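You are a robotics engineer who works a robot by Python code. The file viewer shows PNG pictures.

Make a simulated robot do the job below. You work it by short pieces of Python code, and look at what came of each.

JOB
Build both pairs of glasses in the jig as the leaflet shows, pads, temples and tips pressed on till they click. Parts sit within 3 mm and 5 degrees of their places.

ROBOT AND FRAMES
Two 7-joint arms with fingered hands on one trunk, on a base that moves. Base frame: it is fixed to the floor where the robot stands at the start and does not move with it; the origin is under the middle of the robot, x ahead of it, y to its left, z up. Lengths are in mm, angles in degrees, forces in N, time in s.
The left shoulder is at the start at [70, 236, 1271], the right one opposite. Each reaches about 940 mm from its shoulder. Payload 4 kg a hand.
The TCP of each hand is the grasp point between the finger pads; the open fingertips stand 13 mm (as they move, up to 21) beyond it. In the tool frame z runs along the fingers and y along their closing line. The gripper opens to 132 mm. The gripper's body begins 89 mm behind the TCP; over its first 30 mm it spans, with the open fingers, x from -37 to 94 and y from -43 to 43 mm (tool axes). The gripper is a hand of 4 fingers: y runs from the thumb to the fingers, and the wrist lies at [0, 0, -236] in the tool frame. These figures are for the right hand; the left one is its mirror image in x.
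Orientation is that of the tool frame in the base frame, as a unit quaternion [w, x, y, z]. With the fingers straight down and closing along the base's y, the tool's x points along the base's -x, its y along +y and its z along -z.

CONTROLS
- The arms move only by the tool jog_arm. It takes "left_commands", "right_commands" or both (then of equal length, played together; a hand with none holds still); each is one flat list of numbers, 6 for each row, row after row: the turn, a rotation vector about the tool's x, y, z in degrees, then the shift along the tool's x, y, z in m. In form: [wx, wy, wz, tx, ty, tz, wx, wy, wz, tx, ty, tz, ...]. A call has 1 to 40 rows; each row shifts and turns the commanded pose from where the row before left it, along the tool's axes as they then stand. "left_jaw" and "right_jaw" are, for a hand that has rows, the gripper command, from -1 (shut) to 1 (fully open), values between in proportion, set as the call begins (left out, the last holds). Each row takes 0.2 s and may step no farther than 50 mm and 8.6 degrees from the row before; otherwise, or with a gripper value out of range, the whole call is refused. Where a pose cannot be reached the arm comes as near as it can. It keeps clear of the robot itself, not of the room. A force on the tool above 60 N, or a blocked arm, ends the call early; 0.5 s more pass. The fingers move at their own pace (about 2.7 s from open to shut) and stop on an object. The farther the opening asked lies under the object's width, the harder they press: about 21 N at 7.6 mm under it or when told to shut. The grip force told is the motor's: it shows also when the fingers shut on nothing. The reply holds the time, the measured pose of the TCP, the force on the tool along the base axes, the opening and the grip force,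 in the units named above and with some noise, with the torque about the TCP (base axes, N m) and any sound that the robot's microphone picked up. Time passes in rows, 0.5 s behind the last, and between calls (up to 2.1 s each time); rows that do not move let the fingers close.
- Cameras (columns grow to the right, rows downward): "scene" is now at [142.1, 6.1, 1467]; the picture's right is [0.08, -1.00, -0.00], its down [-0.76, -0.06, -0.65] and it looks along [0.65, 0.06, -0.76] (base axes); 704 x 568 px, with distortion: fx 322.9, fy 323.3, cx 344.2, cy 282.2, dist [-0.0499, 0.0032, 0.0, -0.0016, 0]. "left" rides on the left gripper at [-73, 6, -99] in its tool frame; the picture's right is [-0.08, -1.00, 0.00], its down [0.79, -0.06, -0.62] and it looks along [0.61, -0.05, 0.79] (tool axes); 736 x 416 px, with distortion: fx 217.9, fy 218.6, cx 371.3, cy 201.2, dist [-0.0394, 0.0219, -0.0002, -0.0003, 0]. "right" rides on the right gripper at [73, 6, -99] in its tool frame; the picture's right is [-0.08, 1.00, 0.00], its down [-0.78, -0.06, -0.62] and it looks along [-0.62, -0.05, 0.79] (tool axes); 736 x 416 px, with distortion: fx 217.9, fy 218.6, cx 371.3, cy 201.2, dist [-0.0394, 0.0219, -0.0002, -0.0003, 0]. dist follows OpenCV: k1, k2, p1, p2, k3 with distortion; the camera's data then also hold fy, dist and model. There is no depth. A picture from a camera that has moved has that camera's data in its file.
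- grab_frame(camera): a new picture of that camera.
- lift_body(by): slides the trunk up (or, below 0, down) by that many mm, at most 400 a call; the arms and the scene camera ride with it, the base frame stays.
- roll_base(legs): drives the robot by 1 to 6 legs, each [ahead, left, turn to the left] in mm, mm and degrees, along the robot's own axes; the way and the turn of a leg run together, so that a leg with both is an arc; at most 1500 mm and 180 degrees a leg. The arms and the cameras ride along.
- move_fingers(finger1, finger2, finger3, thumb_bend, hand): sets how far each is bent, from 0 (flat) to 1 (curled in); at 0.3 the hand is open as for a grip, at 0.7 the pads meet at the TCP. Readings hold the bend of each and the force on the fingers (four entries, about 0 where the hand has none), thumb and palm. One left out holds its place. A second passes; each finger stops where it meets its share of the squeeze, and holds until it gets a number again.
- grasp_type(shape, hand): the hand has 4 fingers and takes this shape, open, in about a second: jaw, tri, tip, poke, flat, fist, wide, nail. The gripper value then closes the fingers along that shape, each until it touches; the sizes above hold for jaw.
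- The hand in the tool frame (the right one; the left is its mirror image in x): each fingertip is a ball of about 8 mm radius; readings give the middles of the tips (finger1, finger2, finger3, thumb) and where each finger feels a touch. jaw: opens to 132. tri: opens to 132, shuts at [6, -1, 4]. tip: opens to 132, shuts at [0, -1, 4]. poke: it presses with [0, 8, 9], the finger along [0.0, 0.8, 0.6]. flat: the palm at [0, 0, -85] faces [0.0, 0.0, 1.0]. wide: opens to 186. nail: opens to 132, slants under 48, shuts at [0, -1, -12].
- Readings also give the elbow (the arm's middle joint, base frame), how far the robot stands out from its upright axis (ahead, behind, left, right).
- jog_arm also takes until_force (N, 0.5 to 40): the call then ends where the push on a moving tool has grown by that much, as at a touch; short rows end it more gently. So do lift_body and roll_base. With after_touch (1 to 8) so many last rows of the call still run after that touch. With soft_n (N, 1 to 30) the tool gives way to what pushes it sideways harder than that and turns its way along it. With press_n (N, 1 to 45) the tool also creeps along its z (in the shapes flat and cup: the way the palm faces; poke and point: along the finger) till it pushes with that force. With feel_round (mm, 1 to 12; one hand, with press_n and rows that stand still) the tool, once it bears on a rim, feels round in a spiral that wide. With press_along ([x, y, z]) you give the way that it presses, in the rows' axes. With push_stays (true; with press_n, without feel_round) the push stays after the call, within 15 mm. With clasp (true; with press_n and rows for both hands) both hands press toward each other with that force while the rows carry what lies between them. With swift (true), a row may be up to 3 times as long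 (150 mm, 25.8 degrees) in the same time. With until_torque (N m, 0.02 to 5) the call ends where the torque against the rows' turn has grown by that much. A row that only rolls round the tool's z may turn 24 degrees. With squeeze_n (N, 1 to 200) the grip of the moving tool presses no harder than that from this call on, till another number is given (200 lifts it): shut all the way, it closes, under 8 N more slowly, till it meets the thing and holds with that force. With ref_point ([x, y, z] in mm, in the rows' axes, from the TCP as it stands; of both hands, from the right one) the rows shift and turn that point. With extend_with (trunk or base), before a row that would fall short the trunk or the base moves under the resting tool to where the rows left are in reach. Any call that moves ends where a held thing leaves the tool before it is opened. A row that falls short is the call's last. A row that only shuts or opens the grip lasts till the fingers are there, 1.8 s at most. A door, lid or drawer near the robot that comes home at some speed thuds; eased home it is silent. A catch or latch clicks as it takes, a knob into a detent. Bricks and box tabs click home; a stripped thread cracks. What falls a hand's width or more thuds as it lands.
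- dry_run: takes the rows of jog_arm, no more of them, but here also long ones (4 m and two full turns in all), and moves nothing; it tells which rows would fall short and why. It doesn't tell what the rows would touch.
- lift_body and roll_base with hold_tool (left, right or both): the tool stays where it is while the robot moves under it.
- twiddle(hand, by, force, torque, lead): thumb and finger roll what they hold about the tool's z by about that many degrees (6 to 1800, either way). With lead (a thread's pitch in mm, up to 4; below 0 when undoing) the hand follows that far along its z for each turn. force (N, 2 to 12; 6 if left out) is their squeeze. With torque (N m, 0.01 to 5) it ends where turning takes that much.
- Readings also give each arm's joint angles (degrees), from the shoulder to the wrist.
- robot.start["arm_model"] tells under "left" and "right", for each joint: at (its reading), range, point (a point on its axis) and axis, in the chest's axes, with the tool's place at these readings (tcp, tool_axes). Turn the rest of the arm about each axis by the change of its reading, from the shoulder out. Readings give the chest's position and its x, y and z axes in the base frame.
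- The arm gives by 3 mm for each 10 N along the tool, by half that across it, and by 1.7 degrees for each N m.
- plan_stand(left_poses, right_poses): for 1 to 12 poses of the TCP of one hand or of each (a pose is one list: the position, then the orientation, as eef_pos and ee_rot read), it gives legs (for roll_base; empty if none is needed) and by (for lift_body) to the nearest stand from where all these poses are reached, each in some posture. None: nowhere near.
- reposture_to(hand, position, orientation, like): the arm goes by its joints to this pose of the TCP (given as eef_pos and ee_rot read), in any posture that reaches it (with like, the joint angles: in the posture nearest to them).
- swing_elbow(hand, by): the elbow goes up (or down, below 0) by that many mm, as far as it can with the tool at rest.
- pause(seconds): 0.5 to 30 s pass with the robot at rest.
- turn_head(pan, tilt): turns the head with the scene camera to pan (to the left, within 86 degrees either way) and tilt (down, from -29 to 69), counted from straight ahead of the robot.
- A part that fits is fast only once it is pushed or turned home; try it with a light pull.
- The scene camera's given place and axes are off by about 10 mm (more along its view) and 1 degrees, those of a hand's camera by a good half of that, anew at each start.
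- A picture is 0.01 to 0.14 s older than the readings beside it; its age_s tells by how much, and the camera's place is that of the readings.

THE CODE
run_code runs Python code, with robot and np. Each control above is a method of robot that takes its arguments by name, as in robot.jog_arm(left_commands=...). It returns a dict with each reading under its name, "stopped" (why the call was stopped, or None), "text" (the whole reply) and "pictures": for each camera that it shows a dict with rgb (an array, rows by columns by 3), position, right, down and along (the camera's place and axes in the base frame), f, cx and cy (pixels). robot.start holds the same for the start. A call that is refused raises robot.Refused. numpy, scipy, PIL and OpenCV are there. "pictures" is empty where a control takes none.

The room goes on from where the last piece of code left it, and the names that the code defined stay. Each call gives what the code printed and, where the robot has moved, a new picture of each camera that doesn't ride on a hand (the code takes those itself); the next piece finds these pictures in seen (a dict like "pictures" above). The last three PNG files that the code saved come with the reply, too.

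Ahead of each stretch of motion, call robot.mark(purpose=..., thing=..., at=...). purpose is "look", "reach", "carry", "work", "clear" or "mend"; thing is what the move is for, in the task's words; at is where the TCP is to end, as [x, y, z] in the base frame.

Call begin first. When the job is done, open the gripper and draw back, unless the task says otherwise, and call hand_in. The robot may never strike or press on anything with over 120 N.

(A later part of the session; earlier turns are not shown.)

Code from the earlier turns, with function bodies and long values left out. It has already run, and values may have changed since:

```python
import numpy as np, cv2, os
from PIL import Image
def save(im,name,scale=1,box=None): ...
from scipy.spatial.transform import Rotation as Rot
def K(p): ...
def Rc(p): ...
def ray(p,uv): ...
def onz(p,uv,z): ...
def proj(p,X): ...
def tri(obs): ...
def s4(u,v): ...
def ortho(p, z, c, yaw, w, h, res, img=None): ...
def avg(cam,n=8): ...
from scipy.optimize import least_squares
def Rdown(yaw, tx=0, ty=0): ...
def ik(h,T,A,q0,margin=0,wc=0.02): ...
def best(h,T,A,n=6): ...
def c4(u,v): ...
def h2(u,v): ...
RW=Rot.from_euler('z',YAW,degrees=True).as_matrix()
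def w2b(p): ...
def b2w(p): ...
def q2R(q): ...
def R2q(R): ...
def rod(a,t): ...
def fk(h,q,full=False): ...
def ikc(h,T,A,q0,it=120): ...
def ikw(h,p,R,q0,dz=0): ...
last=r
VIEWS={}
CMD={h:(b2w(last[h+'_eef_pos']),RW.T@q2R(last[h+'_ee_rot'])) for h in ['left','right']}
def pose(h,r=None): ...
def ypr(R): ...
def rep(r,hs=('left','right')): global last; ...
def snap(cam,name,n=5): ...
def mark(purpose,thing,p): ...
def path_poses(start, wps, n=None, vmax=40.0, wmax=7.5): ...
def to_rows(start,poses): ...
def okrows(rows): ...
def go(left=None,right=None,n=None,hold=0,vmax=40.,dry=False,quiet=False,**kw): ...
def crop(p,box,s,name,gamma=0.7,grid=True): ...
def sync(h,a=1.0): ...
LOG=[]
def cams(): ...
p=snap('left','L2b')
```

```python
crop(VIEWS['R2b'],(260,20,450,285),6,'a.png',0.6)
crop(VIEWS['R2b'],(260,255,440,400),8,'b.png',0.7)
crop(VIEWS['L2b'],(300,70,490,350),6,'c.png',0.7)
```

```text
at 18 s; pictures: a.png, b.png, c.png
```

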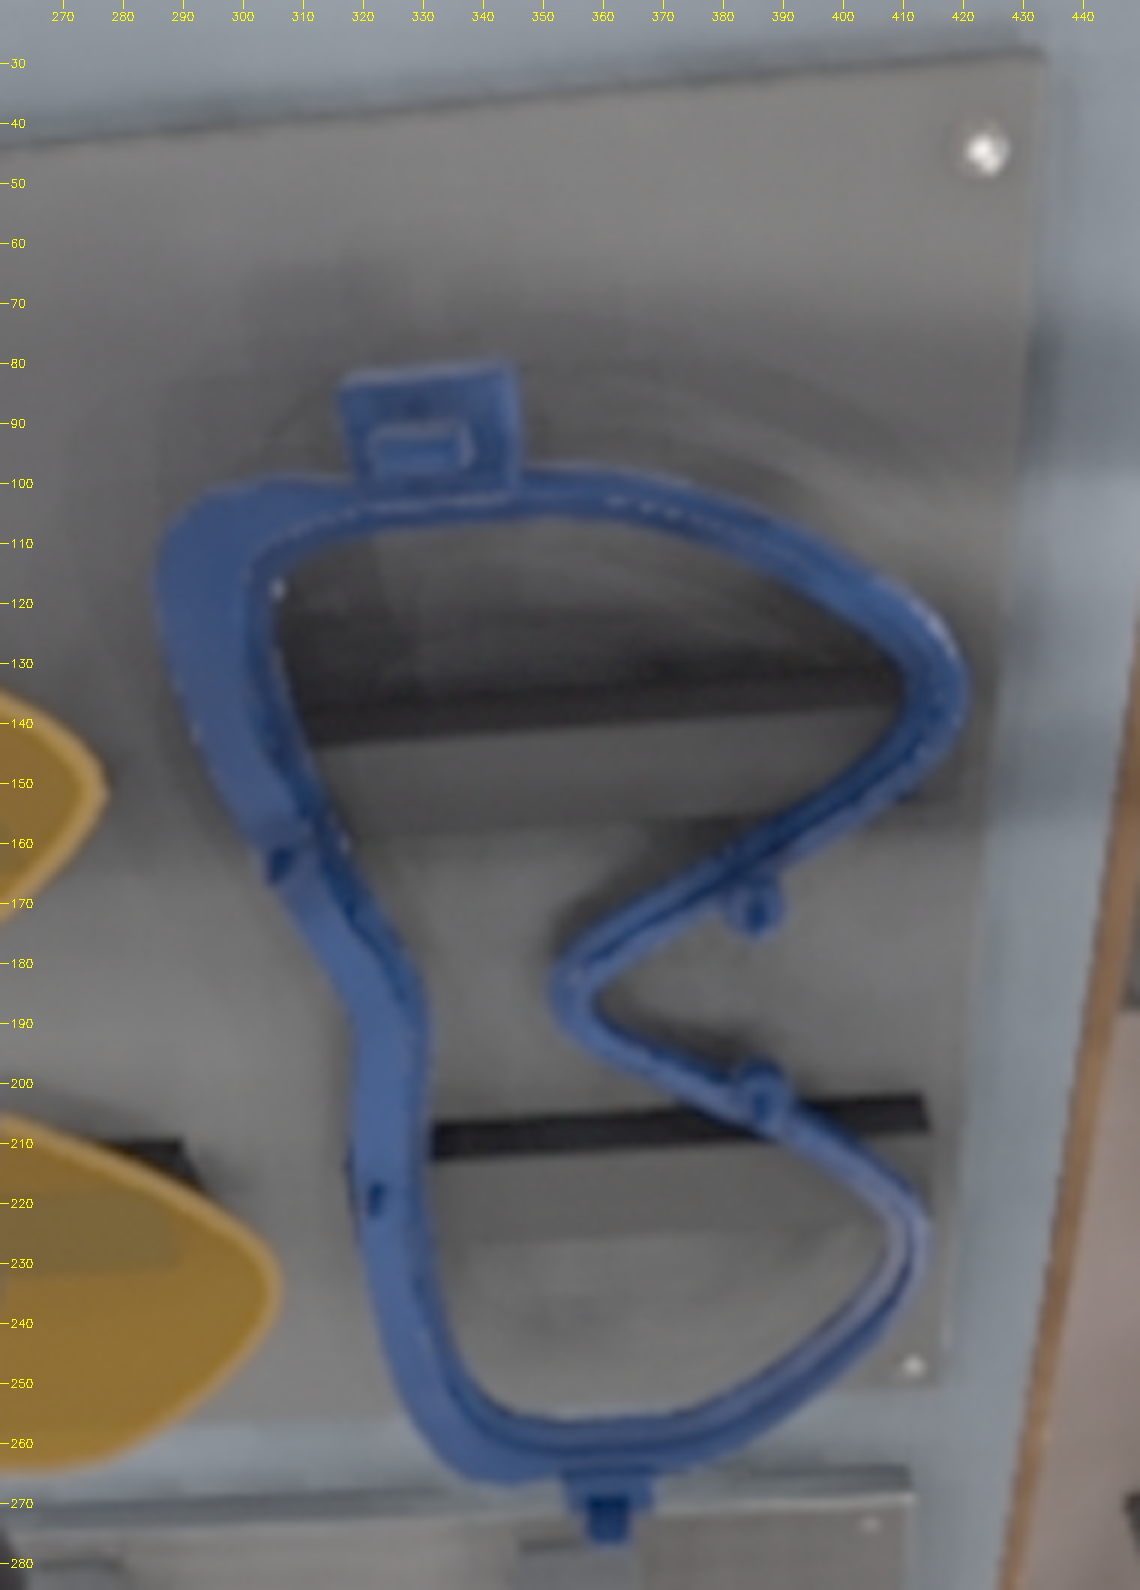

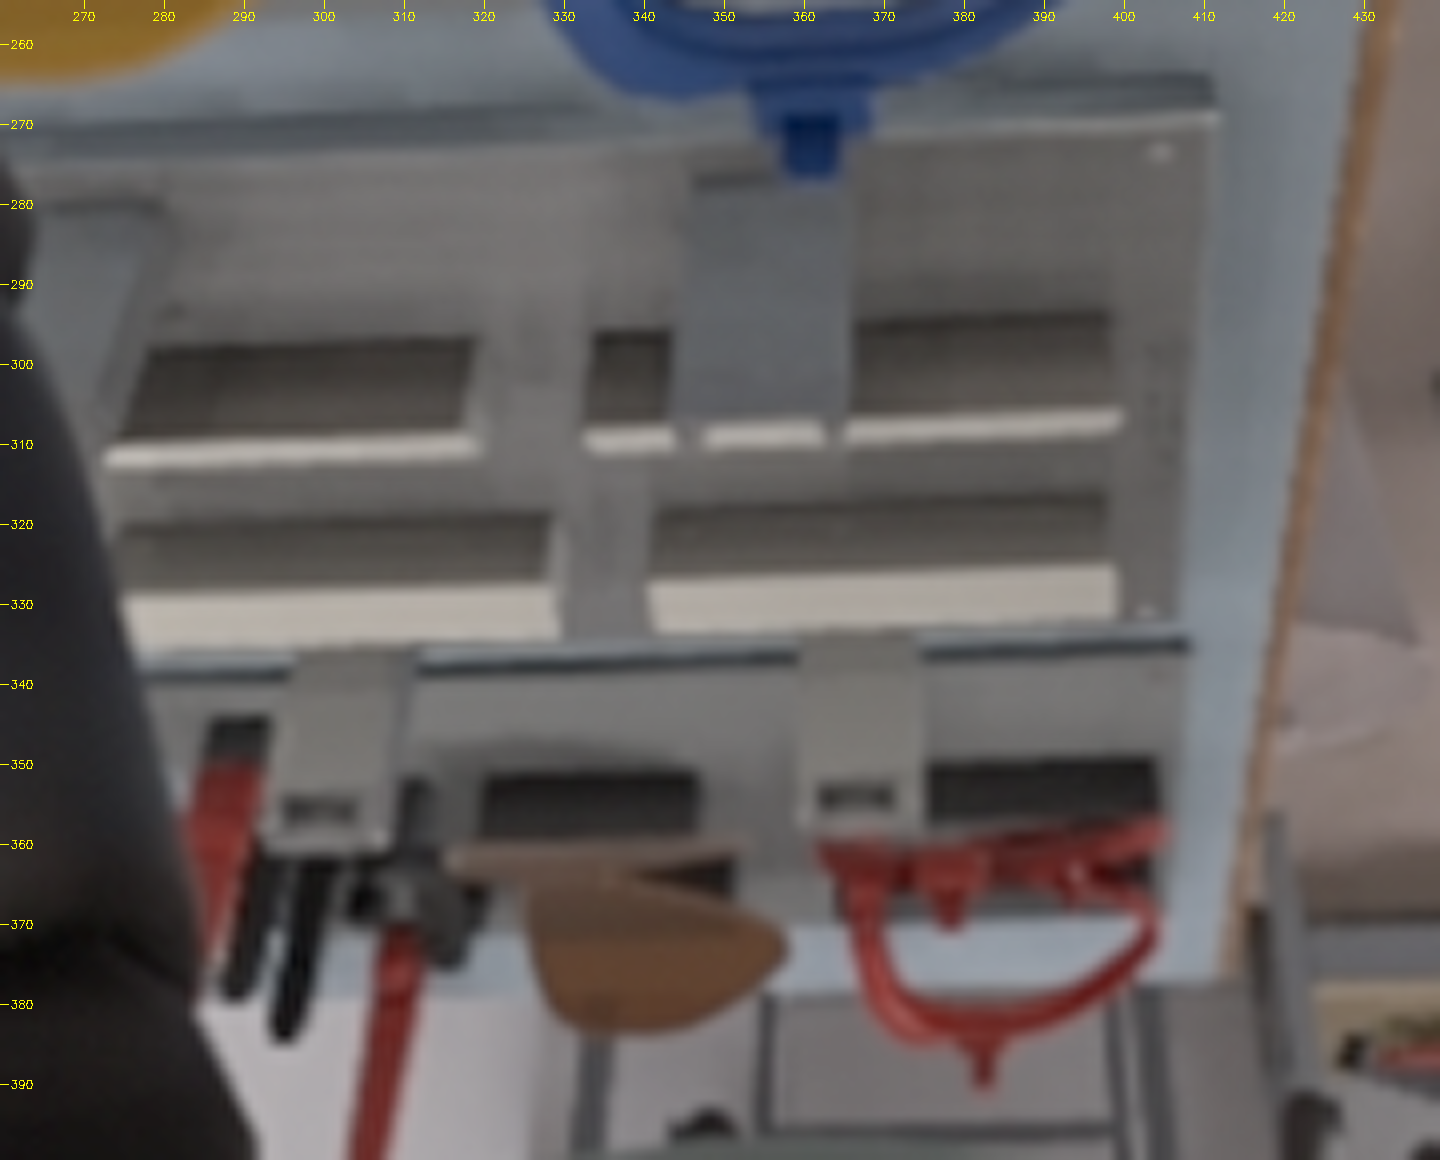

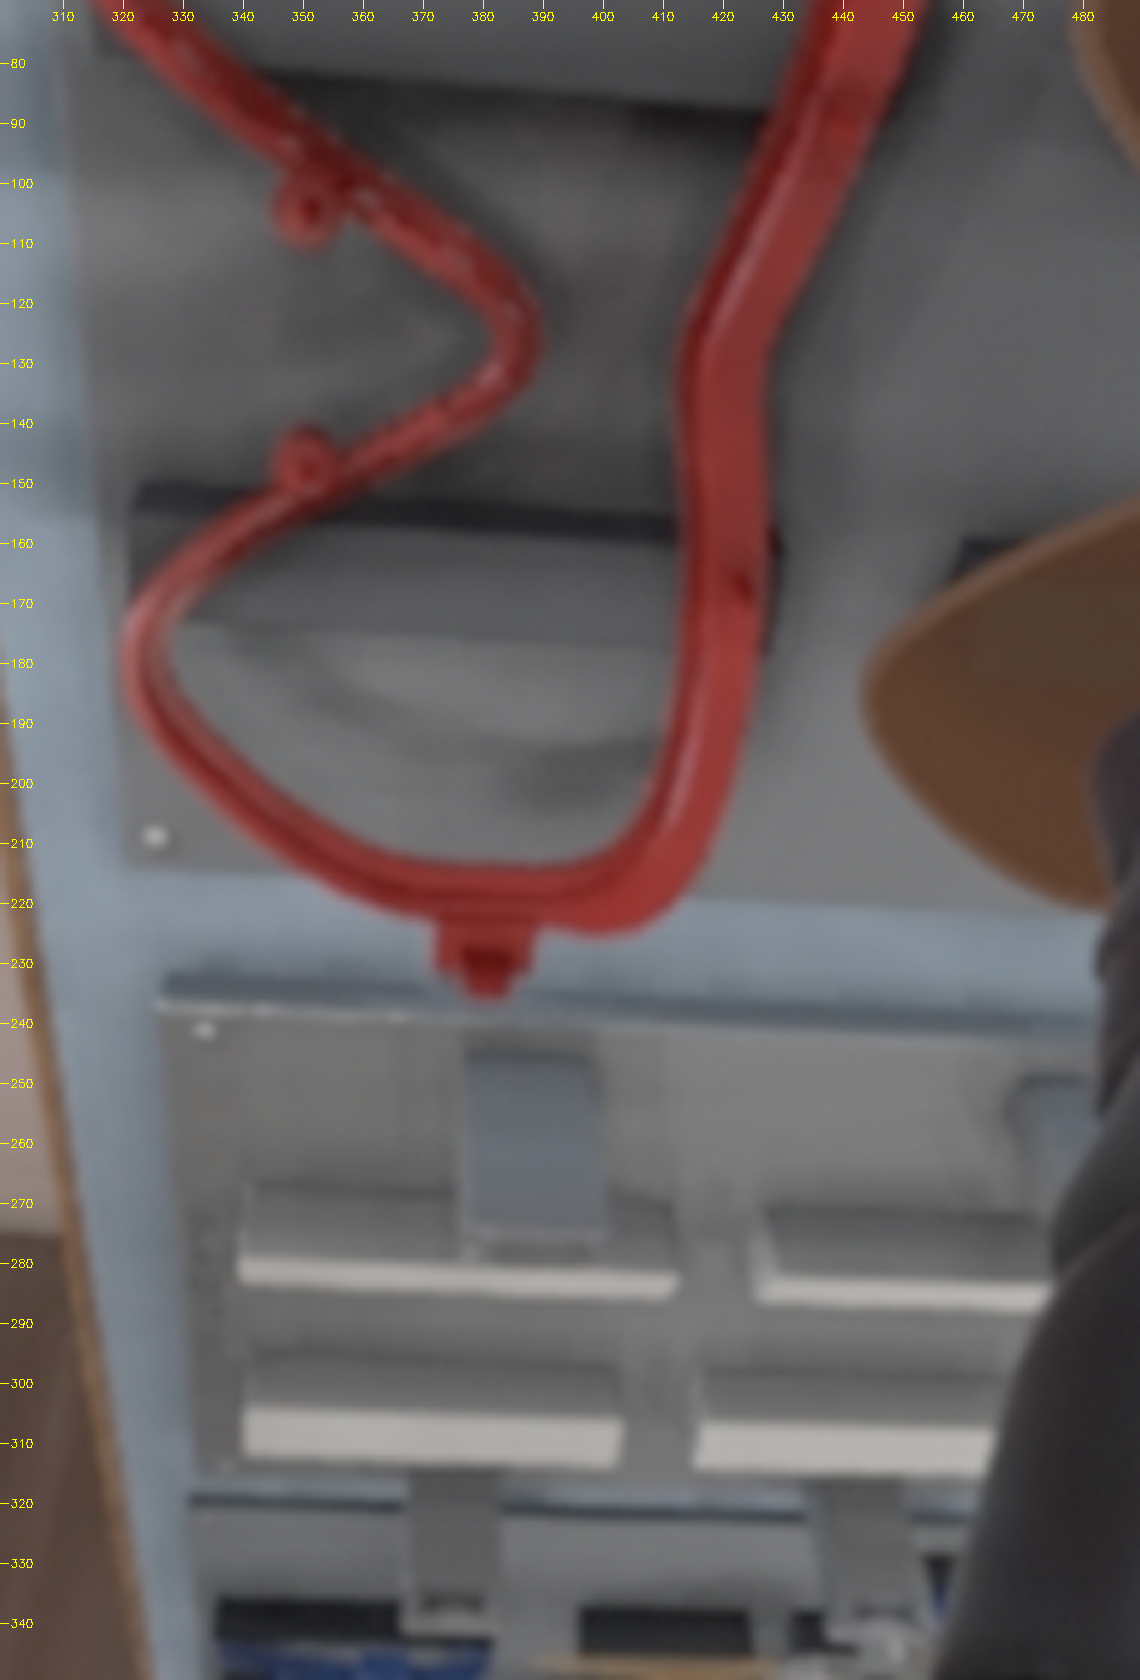

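```python
OBS={}
def add(view,box,s,**pts):
    for n,(x,y) in pts.items(): OBS[(view,n)]=np.array([box[0]+x/s-.5,box[1]+y/s-.5])
add('R0',(315,55),6,bFR=(179,103),bFL=(1113,300),bRR=(86,1058),jRR=(866,1099),bpR=(560,353),bpL=(712,384),bhR=(430,622),bhL=(681,659),wbR=(333,1017),wbL=(538,1041))
add('R0',(500,90),6,jFR=(187,176),jFL=(934,311),rFR=(1152,301),FRfo=(427,281),FRfi=(468,291),FLfi=(708,324),FLfo=(786,351))
add('L0',(220,0),5,rFL=(290,669),rFR=(801,704),jFL=(928,693),jFR=(1384,733),bFL=(1480,755),rhL=(439,442),rhR=(623,451),rpL=(497,628),rpR=(589,632),FLro=(1131,421),FLri=(1180,423),FLfo=(1066,706),FLfi=(1104,709),FRri=(1349,437),FRro=(1403,442),FRfi=(1250,720),FRfo=(1294,724),RLfo=(1156,347),RLfi=(1200,351),RRfi=(1378,369),RRfo=(1434,374))
add('R1',(285,90),7,bpR=(777,440),bpL=(957,593),bhR=(394,706),bhL=(717,917))
add('R1',(0,0),2,bFR=(678.5,92.5))
add('L1',(250,5),7,rpL=(493,789),rpR=(660,930),rhR=(998,694))
add('L1',(0,0),2,rFL=(482.5,148),rFR=(754.5,370.5))
add('L1',(390,50),6,jRL=(1103,156),jFL=(84,911),jRR=(1366,798),jFR=(481,1246),bRL=(1549,833),RLro=(1238,425),RLri=(1242,480),RLfi=(729,798),RLfo=(702,765),RRri=(1322,675),RRro=(1356,730),FLfo=(247,1049),FLfi=(281,1075),FRfi=(405,1179),FRfo=(440,1217))
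add('R2b',(260,20),6,bFR=(985,152),bFL=(913,1365),jFR=(869,1523),bpR=(757,912),bpL=(762,1103),bhR=(280,863),bhL=(375,1198))
add('R2b',(260,255),8,jFL=(1145,611),FLri=(648,581),FLfi=(1116,565),FLfo=(1119,618),FLro=(655,634),RLfi=(556,583),RLfo=(560,638),FRfo=(1120,408),FRfi=(1121,427),FRro=(584,429),FRri=(586,452))
add('R2b',(0,0),2,bRR=(32,139),wbR=(316,350),wbL=(402,455))
add('L2b',(300,70),6,rFR=(155,836),jFL=(205,1029),jFR=(227,1465),rpL=(310,207),rpR=(308,469),rhR=(740,586),FLfo=(237,1259),FLfi=(239,1281),FLro=(680,1276),FLri=(676,1298),FRfi=(243,1407),FRfo=(245,1455),FRri=(623,1420),FRro=(619,1467),RRfi=(700,1422),RRfo=(694,1469))
def orth(M):
    U,_,V=np.linalg.svd(M);return U@V
MNT0={'right':(np.array([73.,6.5,-99]),orth(np.array([[-77.5,997,0],[-784.5,-61.5,-617],[-615.3,-47.8,786.9]])/1000)),
      'left':(np.array([-73.,6.5,-99]),orth(np.array([[-77.5,-997,0],[784.5,-61.5,-617],[615.3,-47.8,786.9]])/1000))}
def rv(v): return cv2.Rodrigues(np.radians(np.array(v,float)))[0]
def pj(Y,p,di=(0,0,0)):
    x=Y[:,0]/Y[:,2];y=Y[:,1]/Y[:,2];k1,k2,p1,p2,k3=p['dist'];r2=x*x+y*y;d=1+k1*r2+k2*r2*r2
    xd=x*d+2*p1*x*y+p2*(r2+2*x*x);yd=y*d+p1*(r2+2*y*y)+2*p2*x*y
    return np.c_[p['f']*(1+di[0]/100)*xd+p['cx']+di[1],p['fy']*(1+di[0]/100)*yd+p['cy']+di[2]]
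def toolpose(v,src):
    p=VIEWS[v]
    if src=='tcp': return p['tcp']
    m,M=MNT0[p['cam']];R=Rc(p).T@M
    return p['position']-R@m,R
from scipy.sparse import lil_matrix
def BA(src='tcp',sp=.7,sr=.2,si=(1e-3,1e-3,1e-3),verbose=True,extra=None):
    names=sorted({n for v,n in OBS});names=[n for n in names if sum(1 for v,m in OBS if m==n)>1]
    vs=sorted({v for v,n in OBS if n in names})
    X0=np.array([tri([(VIEWS[v],OBS[v,m]) for v,m in OBS if m==n])[0] for n in names])
    idx={v:[i for i,n in enumerate(names) if (v,n) in OBS] for v in vs};uv={v:np.array([OBS[v,names[i]] for i in idx[v]]) for v in vs}
    tp={v:toolpose(v,src) for v in vs}
    def unpack(x):
        return {'right':x[:9],'left':x[9:18]},x[18:18+6*len(vs)].reshape(-1,6),x[18+6*len(vs):].reshape(-1,3)
    def cam(v,m,d):
        h=VIEWS[v]['cam'];t,R=tp[v];t=t+d[:3];R=rv(d[3:])@R
        return t+R@(MNT0[h][0]+m[h][:3]),rv(m[h][3:6])@MNT0[h][1]@R.T
    def f(x):
        m,D,X=unpack(x);out=[]
        for v,d in zip(vs,D):
            c,Rr=cam(v,m,d);out.append(((pj((X[idx[v]]-c)@Rr.T,VIEWS[v],m[VIEWS[v]['cam']][6:])-uv[v])/.3).ravel())
        out.append((D/([sp]*3+[sr]*3)).ravel())
        for h in m: out.append(m[h]/([4,4,4,.5,.5,.5]+list(si)))
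        if extra: out.append(extra(m,dict(zip(names,X))))
        return np.concatenate(out)
    s=least_squares(f,np.r_[np.zeros(18+6*len(vs)),X0.ravel()],loss='soft_l1',f_scale=2,x_scale='jac',max_nfev=40)
    m,D,X=unpack(s.x);C=np.sqrt(np.diag(np.linalg.inv(s.jac.T@s.jac)))
    if verbose:
        print(src,'cost',round(s.cost,1))
        with np.printoptions(precision=2):
            for i,h in enumerate(m): print(' ',h,m[h],'+-',C[9*i:9*i+9])
            for v,d in zip(vs,D):
                c,Rr=cam(v,m,d);e=pj((X[idx[v]]-c)@Rr.T,VIEWS[v],m[VIEWS[v]['cam']][6:])-uv[v]
                print(' ',v,d,'rms',round(np.sqrt((e**2).mean()),2),[(names[i],np.round(q,1)) for i,q in zip(idx[v],e) if np.abs(q).max()>.9])
    return m,{v:cam(v,m,d) for v,d in zip(vs,D)},dict(zip(names,X))
o1=BA('tcp');o2=BA('cam');o3=BA('tcp',si=(1,3,3))
for n in o1[2]: print(n,o1[2][n],o2[2][n])
```

```text
tcp cost 67.5
  right [-0.21  3.1   1.31 -0.48  0.12  0.41 -0.    0.    0.  ] +- [1.17 1.14 3.05 0.22 0.22 0.21 0.   0.   0.  ]
  left [-3.01  2.2  -1.41 -0.26  0.06  0.1  -0.   -0.    0.  ] +- [1.46 1.35 3.06 0.21 0.21 0.2  0.   0.   0.  ]
  L0 [-0.27  0.34  0.02  0.04  0.13  0.  ] rms 0.26 []
  L1 [ 1.19 -0.34  0.16 -0.03 -0.15  0.06] rms 0.25 []
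  L2b [-0.62 -0.13 -0.13  0.07  0.09 -0.04] rms 0.28 [('FLri', array([-1.1,  0.1]))]
  R0 [ 0.28 -0.08  0.52  0.07 -0.03  0.  ] rms 0.26 []
  R1 [-0.66  0.09 -0.25 -0.04  0.05  0.05] rms 0.09 []
  R2b [ 0.26  0.13 -0.29 -0.06 -0.13 -0.03] rms 0.32 [('FRri', array([ 1.2, -0.1])), ('FRro', array([-1. ,  0.1]))]
cam cost 64.8
  right [-0.68  3.65  1.67 -0.51  0.22  0.38  0.   -0.    0.  ] +- [1.16 1.13 3.07 0.22 0.22 0.21 0.   0.   0.  ]
  left [-0.87  0.96 -1.59 -0.33  0.25  0.06 -0.    0.   -0.  ] +- [1.38 1.35 3.08 0.21 0.21 0.2  0.   0.   0.  ]
  L0 [0.21 0.35 0.28 0.06 0.01 0.01] rms 0.26 []
  L1 [-0.06 -0.67 -0.26 -0.   -0.08 -0.04] rms 0.25 []
  L2b [-0.11  0.25  0.02  0.01  0.02  0.02] rms 0.28 [('FLri', array([-1. ,  0.1]))]
  R0 [ 0.07  0.27 -0.24  0.07  0.08 -0.06] rms 0.26 []
  R1 [ 0.04 -0.36 -0.03 -0.1  -0.04  0.08] rms 0.09 []
  R2b [-0.15  0.1   0.23  0.02 -0.06 -0.01] rms 0.32 [('FRri', array([ 1.3, -0.1]))]
tcp cost 67.0
  right [-0.62  3.48  1.08 -0.36  0.11  0.44  0.02  0.34  1.  ] +- [1.48 1.5  3.18 0.35 0.23 0.23 0.56 0.68 1.34]
  left [-3.02  2.28 -1.17 -0.25  0.13  0.1  -0.09 -0.35 -0.03] +- [1.76 1.46 3.19 0.28 0.27 0.2  0.62 1.08 1.09]
  L0 [-0.27  0.35  0.05  0.03  0.14  0.02] rms 0.26 []
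  L1 [ 1.21 -0.36  0.15 -0.02 -0.13  0.05] rms 0.25 []
  L2b [-0.64 -0.13 -0.17  0.09  0.09 -0.06] rms 0.28 [('FLri', array([-1.1,  0.1]))]
  R0 [ 0.31 -0.03  0.45  0.09 -0.05 -0.01] rms 0.26 []
  R1 [-0.66  0.02 -0.19 -0.05  0.04  0.06] rms 0.09 []
  R2b [ 0.23  0.15 -0.28 -0.07 -0.14 -0.03] rms 0.32 [('FRri', array([ 1.2, -0.1])), ('FRro', array([-1. ,  0.1]))]
FLfi [-90.1  53.  823.9] [-90.9  52.9 823.4]
FLfo [-89.3  68.9 827.9] [-90.1  68.8 827.4]
FLri [  7.4  54.5 824.5] [  6.3  54.4 823.9]
FLro [  6.5  70.7 828.5] [  5.4  70.5 828. ]
FRfi [-89.2  -4.6 823.8] [-90.1  -4.5 823.2]
FRfo [-89.  -19.5 828.4] [-89.9 -19.3 827.7]
FRri [  7.8  -2.4 824.4] [  6.6  -2.4 823.8]
FRro [  7.8 -18.6 828.3] [  6.5 -18.6 827.6]
RLfi [ 27.1  54.  824.7] [ 26.   53.8 824.2]
RLfo [ 27.2  69.7 829. ] [ 26.1  69.5 828.5]
RRfi [ 27.1  -4.2 823.2] [ 25.8  -4.2 822.5]
RRfo [ 27.9 -19.7 828. ] [ 26.6 -19.8 827.3]
bFL [-104.3 -114.8  803.7] [-105.3 -114.2  802.8]
bFR [-103.5 -314.9  805.6] [-104.7 -314.2  803.9]
bRR [ 154.4 -314.9  813.8] [ 152.  -314.4  813.6]
bhL [ -13.  -184.1  822.9] [ -14.1 -183.6  821.9]
bhR [ -13.1 -245.   824.4] [ -14.2 -244.4  823.2]
bpL [ -75.4 -199.1  822.5] [ -76.4 -198.4  821.3]
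bpR [ -75.5 -232.1  822.4] [ -76.5 -231.3  821.1]
jFL [-97.9 118.  807.8] [-98.7 117.6 807.4]
jFR [-96.4 -68.2 808.6] [-97.3 -67.8 807.9]
jRR [131.6 -67.  808.9] [129.9 -67.2 807.8]
rFL [-104.4  361.3  811.8] [-107.   362.2  806.8]
rFR [-106.3  164.8  803.8] [-106.9  164.3  803.3]
rhR [-17.  233.5 822. ] [-17.6 232.7 821.6]
rpL [-79.8 279.1 821.4] [-80.3 278.3 821.1]
rpR [-79.1 245.9 821.7] [-79.6 245.2 821.3]
wbL [ 108.  -185.3  827.4] [ 106.3 -185.2  826.8]
wbR [ 109.9 -245.   827.4] [ 108.1 -244.8  826.8]
at 18 s; pictures: none, as the robot has not moved
```

```python
o1=BA('tcp',.05,.02);o2=BA('cam',.05,.02)
a,b=VIEWS['R2'],VIEWS['R2b']
print(Rot.from_matrix(Rc(a)@Rc(b).T).as_rotvec(degrees=True)*100,a['position']-b['position'])
ga=cv2.cvtColor(a['rgb'],cv2.COLOR_RGB2GRAY);gb=cv2.cvtColor(b['rgb'],cv2.COLOR_RGB2GRAY)
pts=np.array([[424,44],[412,247],[17,70],[158,175],[120,375],[330,90],[100,205],[385,380]],np.float32)
q,st,_=cv2.calcOpticalFlowPyrLK(ga,gb,pts,None,winSize=(21,21),maxLevel=1)
with np.printoptions(precision=2):
    for u,w in zip(pts,q): print(u,w-u,proj(b,onz(a,u,815))[0]-u)
for k in ['R2b','L2b']:
    p=VIEWS[k]
    for src in ['tcp','cam']:
        t,R=toolpose(k,src);print(k,src,t,ypr(R))
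```

```text
tcp cost 149.2
  right [-0.7   2.23 -1.44 -0.56 -0.07  0.33  0.    0.   -0.  ] +- [0.64 0.47 2.92 0.13 0.09 0.08 0.   0.   0.  ]
  left [-6.6   4.47 -1.4   0.44 -0.18  0.06  0.    0.   -0.  ] +- [0.71 0.84 2.97 0.14 0.12 0.08 0.   0.   0.  ]
  L0 [-0.04  0.04  0.01  0.03  0.05 -0.02] rms 0.43 [('jFL', array([-1.5,  0.7]))]
  L1 [ 0.17 -0.04  0.   -0.03 -0.08  0.04] rms 0.47 [('FLfo', array([1. , 0.6])), ('RLfo', array([1.1, 0. ]))]
  L2b [-0.06 -0.   -0.02  0.02  0.01 -0.01] rms 0.37 [('FLri', array([-1.4, -0. ]))]
  R0 [ 0.04 -0.01  0.02  0.   -0.02  0.  ] rms 0.38 [('bhL', array([-0.3,  1. ]))]
  R1 [-0.09 -0.   -0.02 -0.    0.02  0.  ] rms 0.4 []
  R2b [ 0.03  0.02  0.   -0.01 -0.01 -0.01] rms 0.34 [('FRro', array([-1.4,  0.3]))]
cam cost 86.9
  right [-0.15  3.21  2.48 -0.45  0.17  0.26  0.   -0.    0.  ] +- [0.6  0.45 2.96 0.12 0.09 0.07 0.   0.   0.  ]
  left [-1.51  0.05 -1.22 -0.34  0.4   0.14 -0.    0.   -0.  ] +- [0.61 0.75 3.01 0.11 0.11 0.08 0.   0.   0.  ]
  L0 [ 0.    0.03  0.01  0.03  0.   -0.  ] rms 0.31 [('jFL', array([-1. ,  0.8]))]
  L1 [ 0.01 -0.04  0.01 -0.03 -0.01  0.  ] rms 0.3 []
  L2b [-0.01  0.02 -0.02  0.01  0.   -0.  ] rms 0.28 [('FLri', array([-1. ,  0.1]))]
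  R0 [ 0.    0.03 -0.01  0.01  0.   -0.01] rms 0.31 []
  R1 [ 0.01 -0.05 -0.01 -0.01 -0.    0.  ] rms 0.28 []
  R2b [-0.01  0.02  0.02  0.01 -0.    0.01] rms 0.34 [('FRri', array([ 1.4, -0.1]))]
[ 3.4 -6.6  6.9] [ 0.   0.  -0.1]
[424.  44.] [0.26 0.38] [0.02 0.08]
[412. 247.] [-0.32  0.68] [0.31 0.02]
[17. 70.] [-1.71 -1.47] [1.84 1.1 ]
[158. 175.] [-0.83 -0.39] [0.57 0.36]
[120. 375.] [-2.86  1.13] [0.78 0.19]
[330.  90.] [ 0.33 -0.11] [0.16 0.2 ]
[100. 205.] [-1.66 -0.49] [0.81 0.38]
[385. 380.] [-0.89  0.9 ] [0.47 0.16]
R2b tcp [ -61.8 -249.6  880.6] [90.3 -0.2 -0.3]
R2b cam [ -62.1 -249.4  879.3] [90.3 -0.2 -0.3]
L2b tcp [-58.9 244.7 886.5] [90.2  0.3 -0.1]
L2b cam [-60.8 245.3 885.5] [90.2  0.4 -0.2]
at 18 s; pictures: none, as the robot has not moved
```

```python
def ray(p,uv):
    uv=np.array(uv,float);xd=np.array([(uv[0]-p['cx'])/p['f'],(uv[1]-p['cy'])/p['fy']]);x=xd.copy()
    for i in range(30):
        e=(pj(np.array([[x[0],x[1],1.]]),p)[0]-uv)/[p['f'],p['fy']];x=x-0.8*e
        if np.abs(e).max()<1e-7:break
    d=Rc(p).T@np.array([x[0],x[1],1.]);return d/np.linalg.norm(d)
def proj(p,X):
    X=np.atleast_2d(np.array(X,float));return pj((X-p['position'])@Rc(p).T,p)
MD,CAMS,PT=BA('cam',.3,.12)
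def cal(v):
    p=dict(VIEWS[v]);h=p['cam']
    t,R=toolpose(v,'cam');p['tool']=(t,R)
    c=t+R@(MNT0[h][0]+MD[h][:3]);Rr=rv(MD[h][3:6])@MNT0[h][1]@R.T
    if v in CAMS: c,Rr=CAMS[v]
    p['position']=c;p['right'],p['down'],p['along']=Rr;return p
def intool(v):
    p=dict(VIEWS[v]);h=p['cam']
    p['position']=MNT0[h][0]+MD[h][:3];p['right'],p['down'],p['along']=rv(MD[h][3:6])@MNT0[h][1];return p
def sphere(p,c,r,n=60):
    d=np.array(c,float)-p['position'];D=np.linalg.norm(d);d/=D;a=np.cross(d,[1,0.1,0.2]);a/=np.linalg.norm(a);b=np.cross(d,a)
    t=np.linspace(0,2*np.pi,n);s=r/D
    return p['position']+D*(np.sqrt(1-s*s)*d+s*(np.outer(np.cos(t),a)+np.outer(np.sin(t),b)))
def over(p,box,s,curves=(),pts=(),name=None,gamma=.6):
    im=crop(p,box,s,None,gamma)
    cols=[(0,255,0),(255,0,255),(0,255,255),(255,160,0),(255,255,255)]
    for i,c in enumerate(curves):
        uv=(proj(p,c)-box[:2]+.5)*s-.5
        cv2.polylines(im,[np.round(uv*8).astype(np.int32)],False,cols[i%5],1,cv2.LINE_AA,3)
    for q in pts:
        u=((proj(p,q)[0]-box[:2]+.5)*s).astype(int);cv2.drawMarker(im,tuple(int(x) for x in u),(0,255,0),cv2.MARKER_CROSS,9,1)
    if name: Image.fromarray(im).save(name)
    return im
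ims=[]
for v in ['R2b','L2b']:
    p=intool(v);row=[]
    for i in [3,1,0]:
        c=p['tips'][i];u=proj(p,c)[0].astype(int)
        row.append(over(p,(u[0]-35,u[1]-35,u[0]+35,u[1]+35),7,[sphere(p,c,8)],[c],gamma=.5))
    ims.append(np.hstack(row))
save(np.vstack(ims),'a.png')
```

```text
cam cost 68.3
  right [-0.48  3.77  1.98 -0.52  0.26  0.33  0.   -0.    0.  ] +- [0.85 0.74 3.02 0.17 0.15 0.15 0.   0.   0.  ]
  left [-0.99  0.25 -1.56 -0.39  0.36  0.06 -0.    0.   -0.  ] +- [1.02 1.01 3.04 0.17 0.16 0.14 0.   0.   0.  ]
  L0 [0.06 0.17 0.13 0.09 0.02 0.01] rms 0.26 []
  L1 [ 0.02 -0.33 -0.1  -0.04 -0.07 -0.03] rms 0.26 []
  L2b [-0.07  0.12 -0.02  0.02  0.01  0.01] rms 0.28 [('FLri', array([-1. ,  0.1]))]
  R0 [ 0.02  0.19 -0.1   0.07  0.06 -0.06] rms 0.26 []
  R1 [ 0.05 -0.29 -0.05 -0.1  -0.03  0.04] rms 0.1 []
  R2b [-0.07  0.09  0.14  0.06 -0.02  0.02] rms 0.32 [('FRri', array([ 1.3, -0.2]))]
at 18 s; pictures: a.png
```

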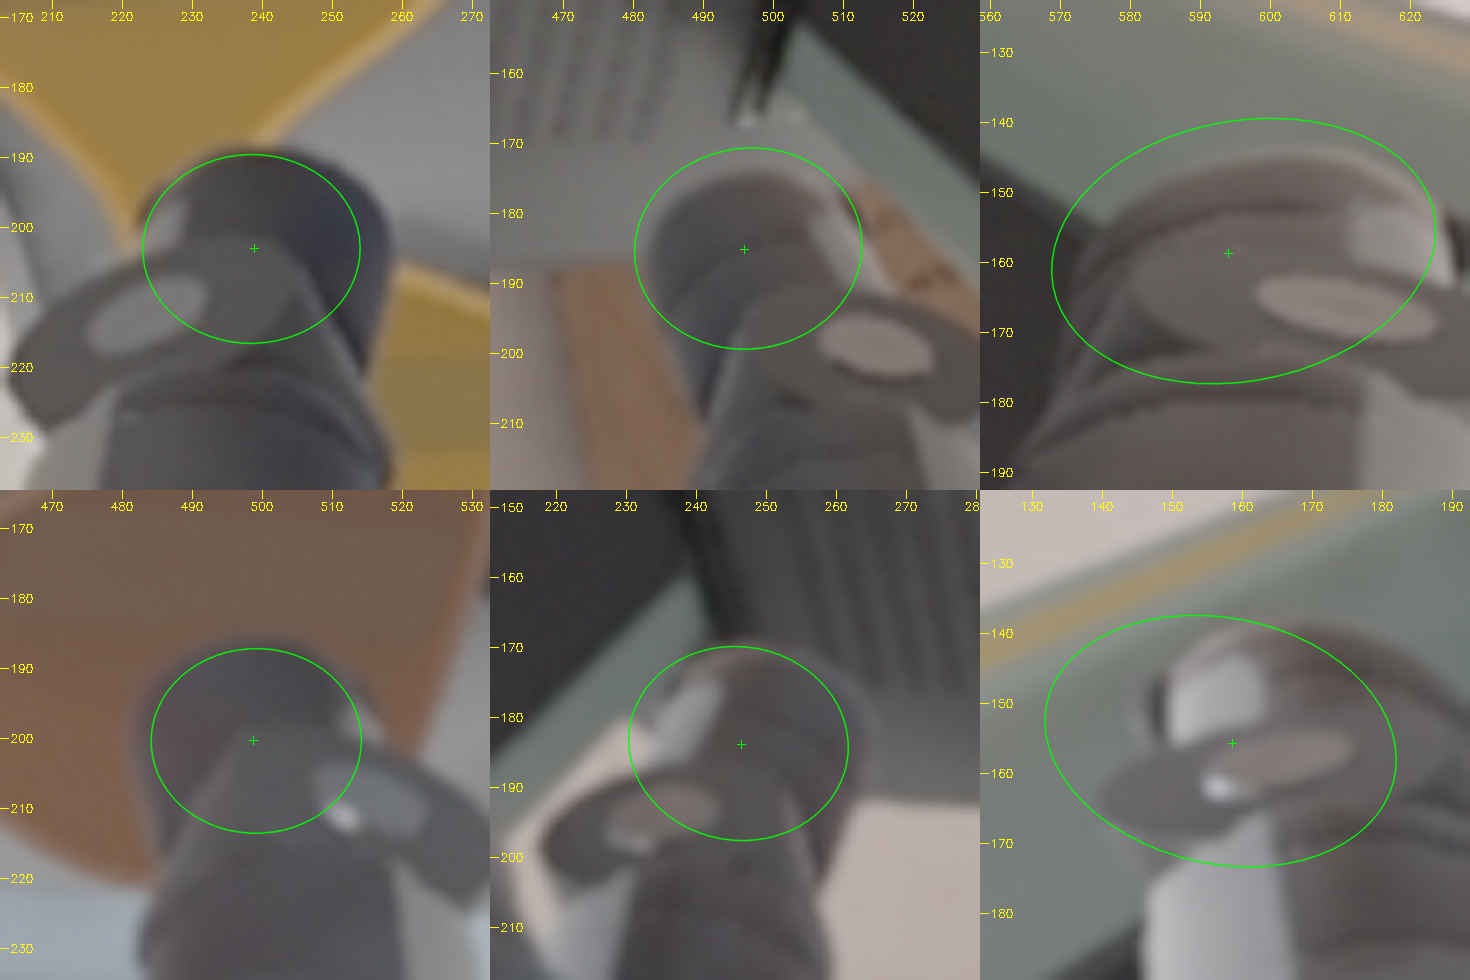

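```python
TIPOBS=[('right',[-0.1,-75.4,3.8],(240.3,204)),('right',[0.3,74.3,4.6],(497.8,187.8)),('left',[-0.1,-76,4],(499,200.7)),('left',[0,74.6,4.4],(248.5,183.3))]
def extra(m,X):
    out=[]
    for h,c,uv in TIPOBS:
        Y=rv(m[h][3:6])@MNT0[h][1]@(np.array(c)-MNT0[h][0]-m[h][:3])
        out+=list((pj(Y[None],VIEWS['R0' if h=='right' else 'L0'])[0]-uv)/1.2)
    return np.array(out)
MD,CAMS,PT=BA('cam',.3,.12,extra=extra)
for n in PT: print(n,PT[n],end='; ')
def orthoW(p,z,box,res,gamma=.65):
    # box: Xmin,Xmax,Ymin,Ymax ; up = +X, left=+Y ; z scalar or function of (X,Y)
    Xs=np.arange(box[1],box[0],-res);Ys=np.arange(box[3],box[2],-res)
    YY,XX=np.meshgrid(Ys,Xs);ZZ=z(XX,YY) if callable(z) else np.full_like(XX,z,dtype=float)
    uv=proj(p,np.c_[XX.ravel(),YY.ravel(),ZZ.ravel()]).reshape(XX.shape+(2,)).astype(np.float32)
    im=cv2.remap(p['rgb'].astype(np.float32)/255,uv[...,0],uv[...,1],cv2.INTER_CUBIC)
    im=(np.clip(im,0,1)**gamma*255).astype(np.uint8)
    st=10 if res>=.1 else 5
    for X in np.arange(np.ceil(box[0]/st)*st,box[1],st):
        y=int(round((box[1]-X)/res));cv2.line(im,(0,y),(7,y),(255,255,0),1);cv2.putText(im,'%d'%X,(9,y+4),0,.36,(255,255,0),1)
    for Y in np.arange(np.ceil(box[2]/st)*st,box[3],st):
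        x=int(round((box[3]-Y)/res));cv2.line(im,(x,0),(x,7),(255,255,0),1);cv2.putText(im,'%d'%Y,(x-12,19),0,.36,(255,255,0),1)
    return im
save(np.vstack([np.hstack([orthoW(cal(v),z,(-115,5,-315,-115),.28) for v in ['R1','R2b']]) for z in [822,842]]),'a.png')
save(np.vstack([np.hstack([orthoW(cal(v),z,(-115,5,162,362),.28) for v in ['L1','L2b']]) for z in [822,842]]),'b.png')
save(np.hstack([orthoW(cal(v),850,(-60,130,-80,130),.3) for v in ['L0','L1']]),'c.png')
```

```text
cam cost 70.7
  right [ 0.38  2.97  2.69 -0.36  0.17  0.33  0.   -0.    0.  ] +- [0.56 0.58 0.69 0.14 0.14 0.13 0.   0.   0.  ]
  left [-1.17  0.71 -1.88 -0.39  0.31  0.12  0.   -0.   -0.  ] +- [0.63 0.68 0.71 0.13 0.14 0.12 0.   0.   0.  ]
  L0 [0.02 0.14 0.17 0.07 0.05 0.01] rms 0.27 []
  L1 [-0.01 -0.41 -0.11 -0.04 -0.06 -0.03] rms 0.26 []
  L2b [ 0.01  0.21 -0.08  0.05  0.    0.02] rms 0.27 [('FLri', array([-1. ,  0.1]))]
  R0 [ 0.12  0.19 -0.1   0.1   0.04 -0.07] rms 0.27 []
  R1 [ 0.08 -0.17 -0.03 -0.07 -0.03  0.04] rms 0.1 []
  R2b [-0.23 -0.01  0.16  0.02 -0.04  0.04] rms 0.33 [('FRri', array([ 1.3, -0.1]))]
FLfi [-90.8  53.  823. ]; FLfo [-90.   68.8 827. ]; FLri [  6.6  54.4 823.4]; FLro [  5.6  70.6 827.6]; FRfi [-90.   -4.5 822.7]; FRfo [-89.8 -19.4 827.2]; FRri [  6.8  -2.4 823.2]; FRro [  6.8 -18.6 827. ]; RLfi [ 26.3  53.9 823.7]; RLfo [ 26.4  69.6 828.1]; RRfi [ 26.1  -4.2 821.9]; RRfo [ 26.9 -19.8 826.7]; bFL [-105.2 -114.3  801.9]; bFR [-104.6 -314.8  801.2]; bRR [ 154.9 -314.9  810.4]; bhL [ -13.4 -183.5  820.2]; bhR [ -13.4 -244.6  821.2]; bpL [ -76.1 -198.3  819.5]; bpR [ -76.2 -231.4  819. ]; jFL [-98.6 117.8 807.1]; jFR [-97.2 -68.  807.2]; jRR [130.5 -67.  807.3]; rFL [-107.9  363.6  804.5]; rFR [-106.8  164.6  803. ]; rhR [-17.4 233.  821.4]; rpL [-80.1 278.7 821.1]; rpR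 [-79.5 245.5 821.2]; wbL [ 107.9 -185.   824.9]; wbR [ 109.7 -244.9  824.7];
at 18 s; pictures: a.png, b.png, c.png
```

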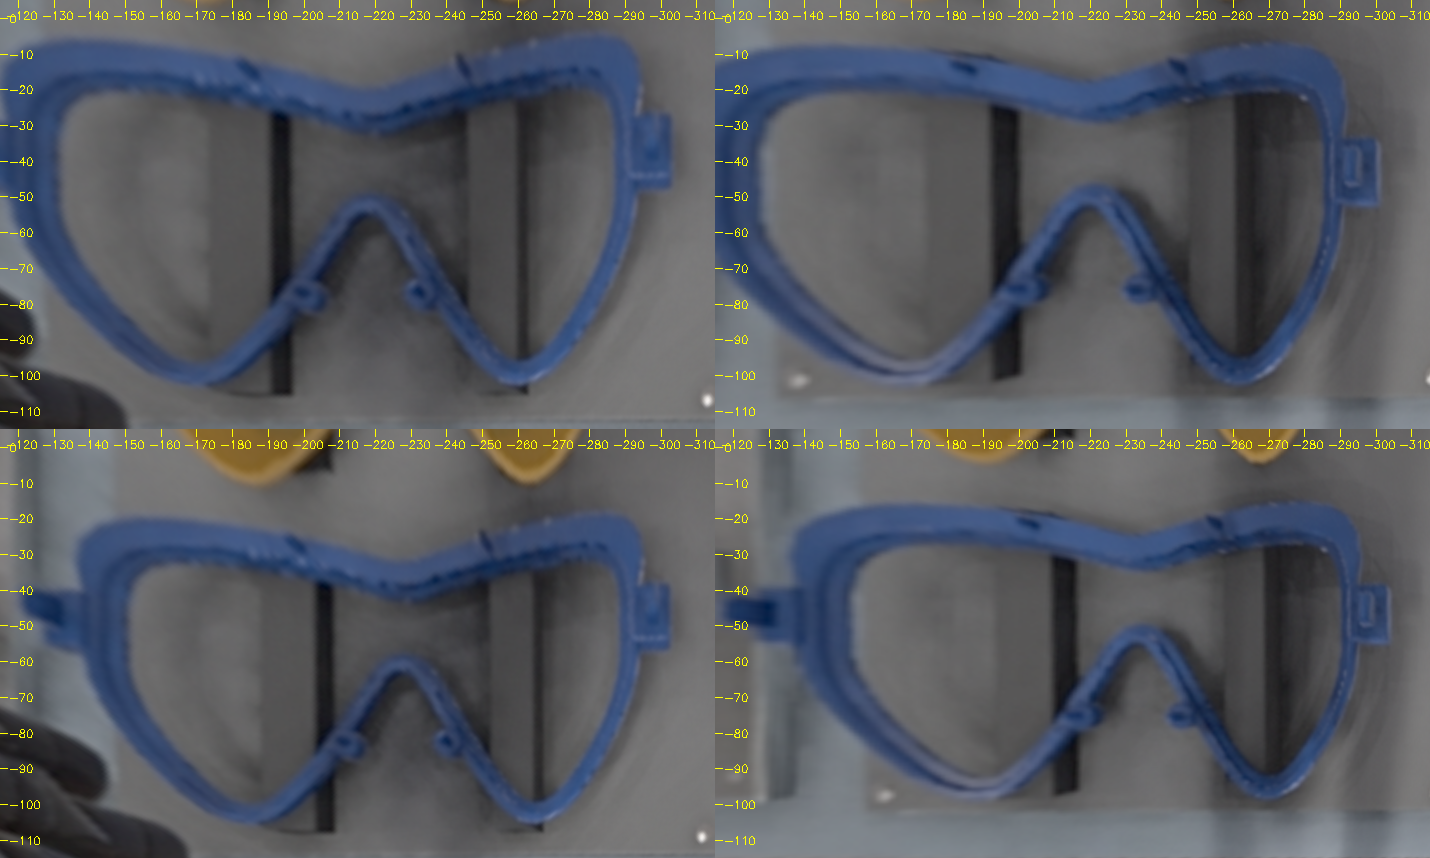

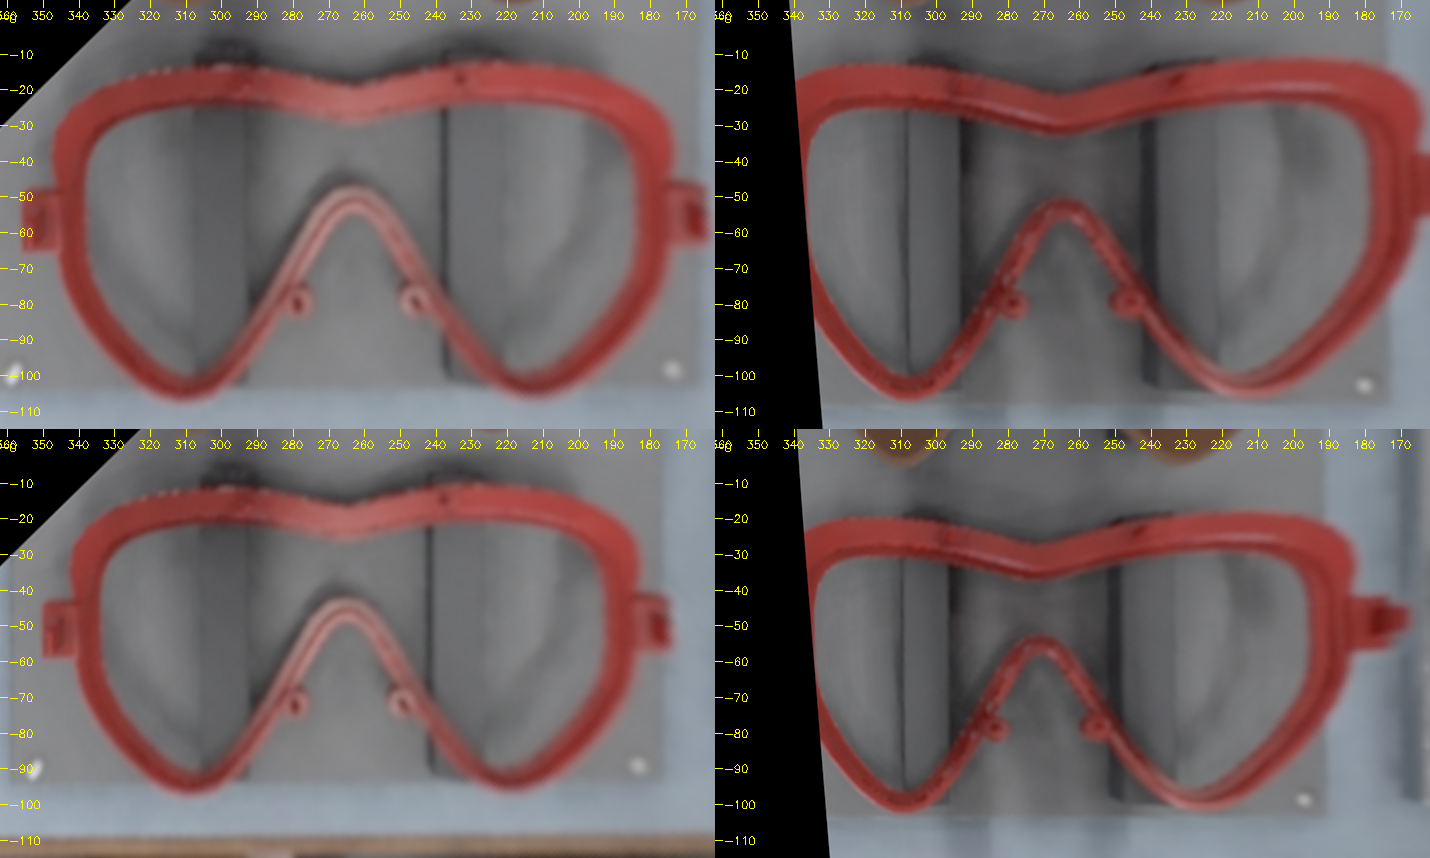

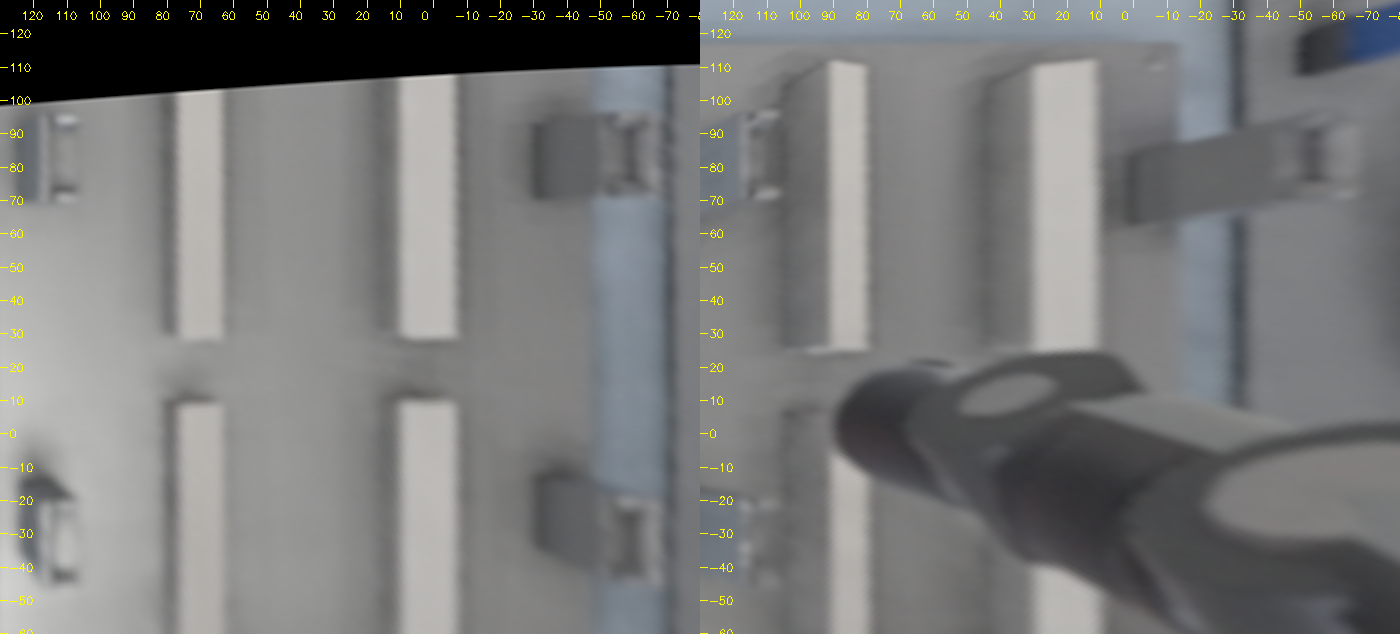

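```python
def jaw(w): return float(np.clip(-1+2*w/132,-1,1))
def true(h):
    p=robot.grab_frame(camera=h)['pictures'][h];m,M=MNT0[h]
    R=RW.T@Rc(p).T@M
    return b2w(p['position'])-R@m,R
def resync(h,a=1.0):
    p,R=true(h);p0,R0=CMD[h]
    CMD[h]=(p0+a*(p-p0),R0@Rot.from_rotvec(a*Rot.from_matrix(R0.T@R).as_rotvec()).as_matrix())
def tips(h):
    t,R=true(h);T=np.array(last[h+'_fingertips']);print(h,'true',t,ypr(R),'tips tool',T[[1,3]].ravel(),'W',(t+T[[1,3]]@R.T).ravel())
for h in ['left','right']: resync(h)
mark('reach','the blue and the red frame',(-37,-214.6,850))
r=go(left=((-41,262.7,850),Rdown(91)),right=((-37,-214.6,850),Rdown(90.7)),n=6,hold=2,left_jaw=jaw(56),right_jaw=jaw(56))
for h in ['left','right']: tips(h)
p=snap('right','R3'); save(p['rgb'],'r.png',2)
p=snap('left','L3'); save(p['rgb'],'l.png',2)
```

```text
t 20.0 stopped None []
  left W [-40.3 261.1 850.4] ypr [91.  -0.   0.3] F [ 0.6 -0.1 -0.8] w 51.9 g 0.0 q [  99.   55. -123.  121.  -65.   -8.  -26.]
  right W [ -35.9 -214.3  851.1] ypr [90.3  0.2  0.4] F [0.3 0.7 0.5] w 52.5 g 0.0 q [  99.   40. -123.  120.  -63.   -8.  -13.]
  >> left joints allow a turn about the tool's z of: [150.0, -200.0]
  >> right joints allow a turn about the tool's z of: [190.0, -160.0]
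left true [-41.4 262.3 850.2] [91.1  0.   0.2] tips tool [ -0.2  30.2   5.1  -0.1 -39.9   2.9] W [-71.6 261.9 845.1  -1.5 263.1 847.4]
right true [ -36.  -213.6  850.6] [90.2  0.3  0.2] tips tool [ -0.5  30.    3.6  -0.2 -39.8   3. ] W [ -66.  -213.3  846.8    3.8 -213.3  847.8]
at 20 s; pictures: scene, r.png, l.png
```

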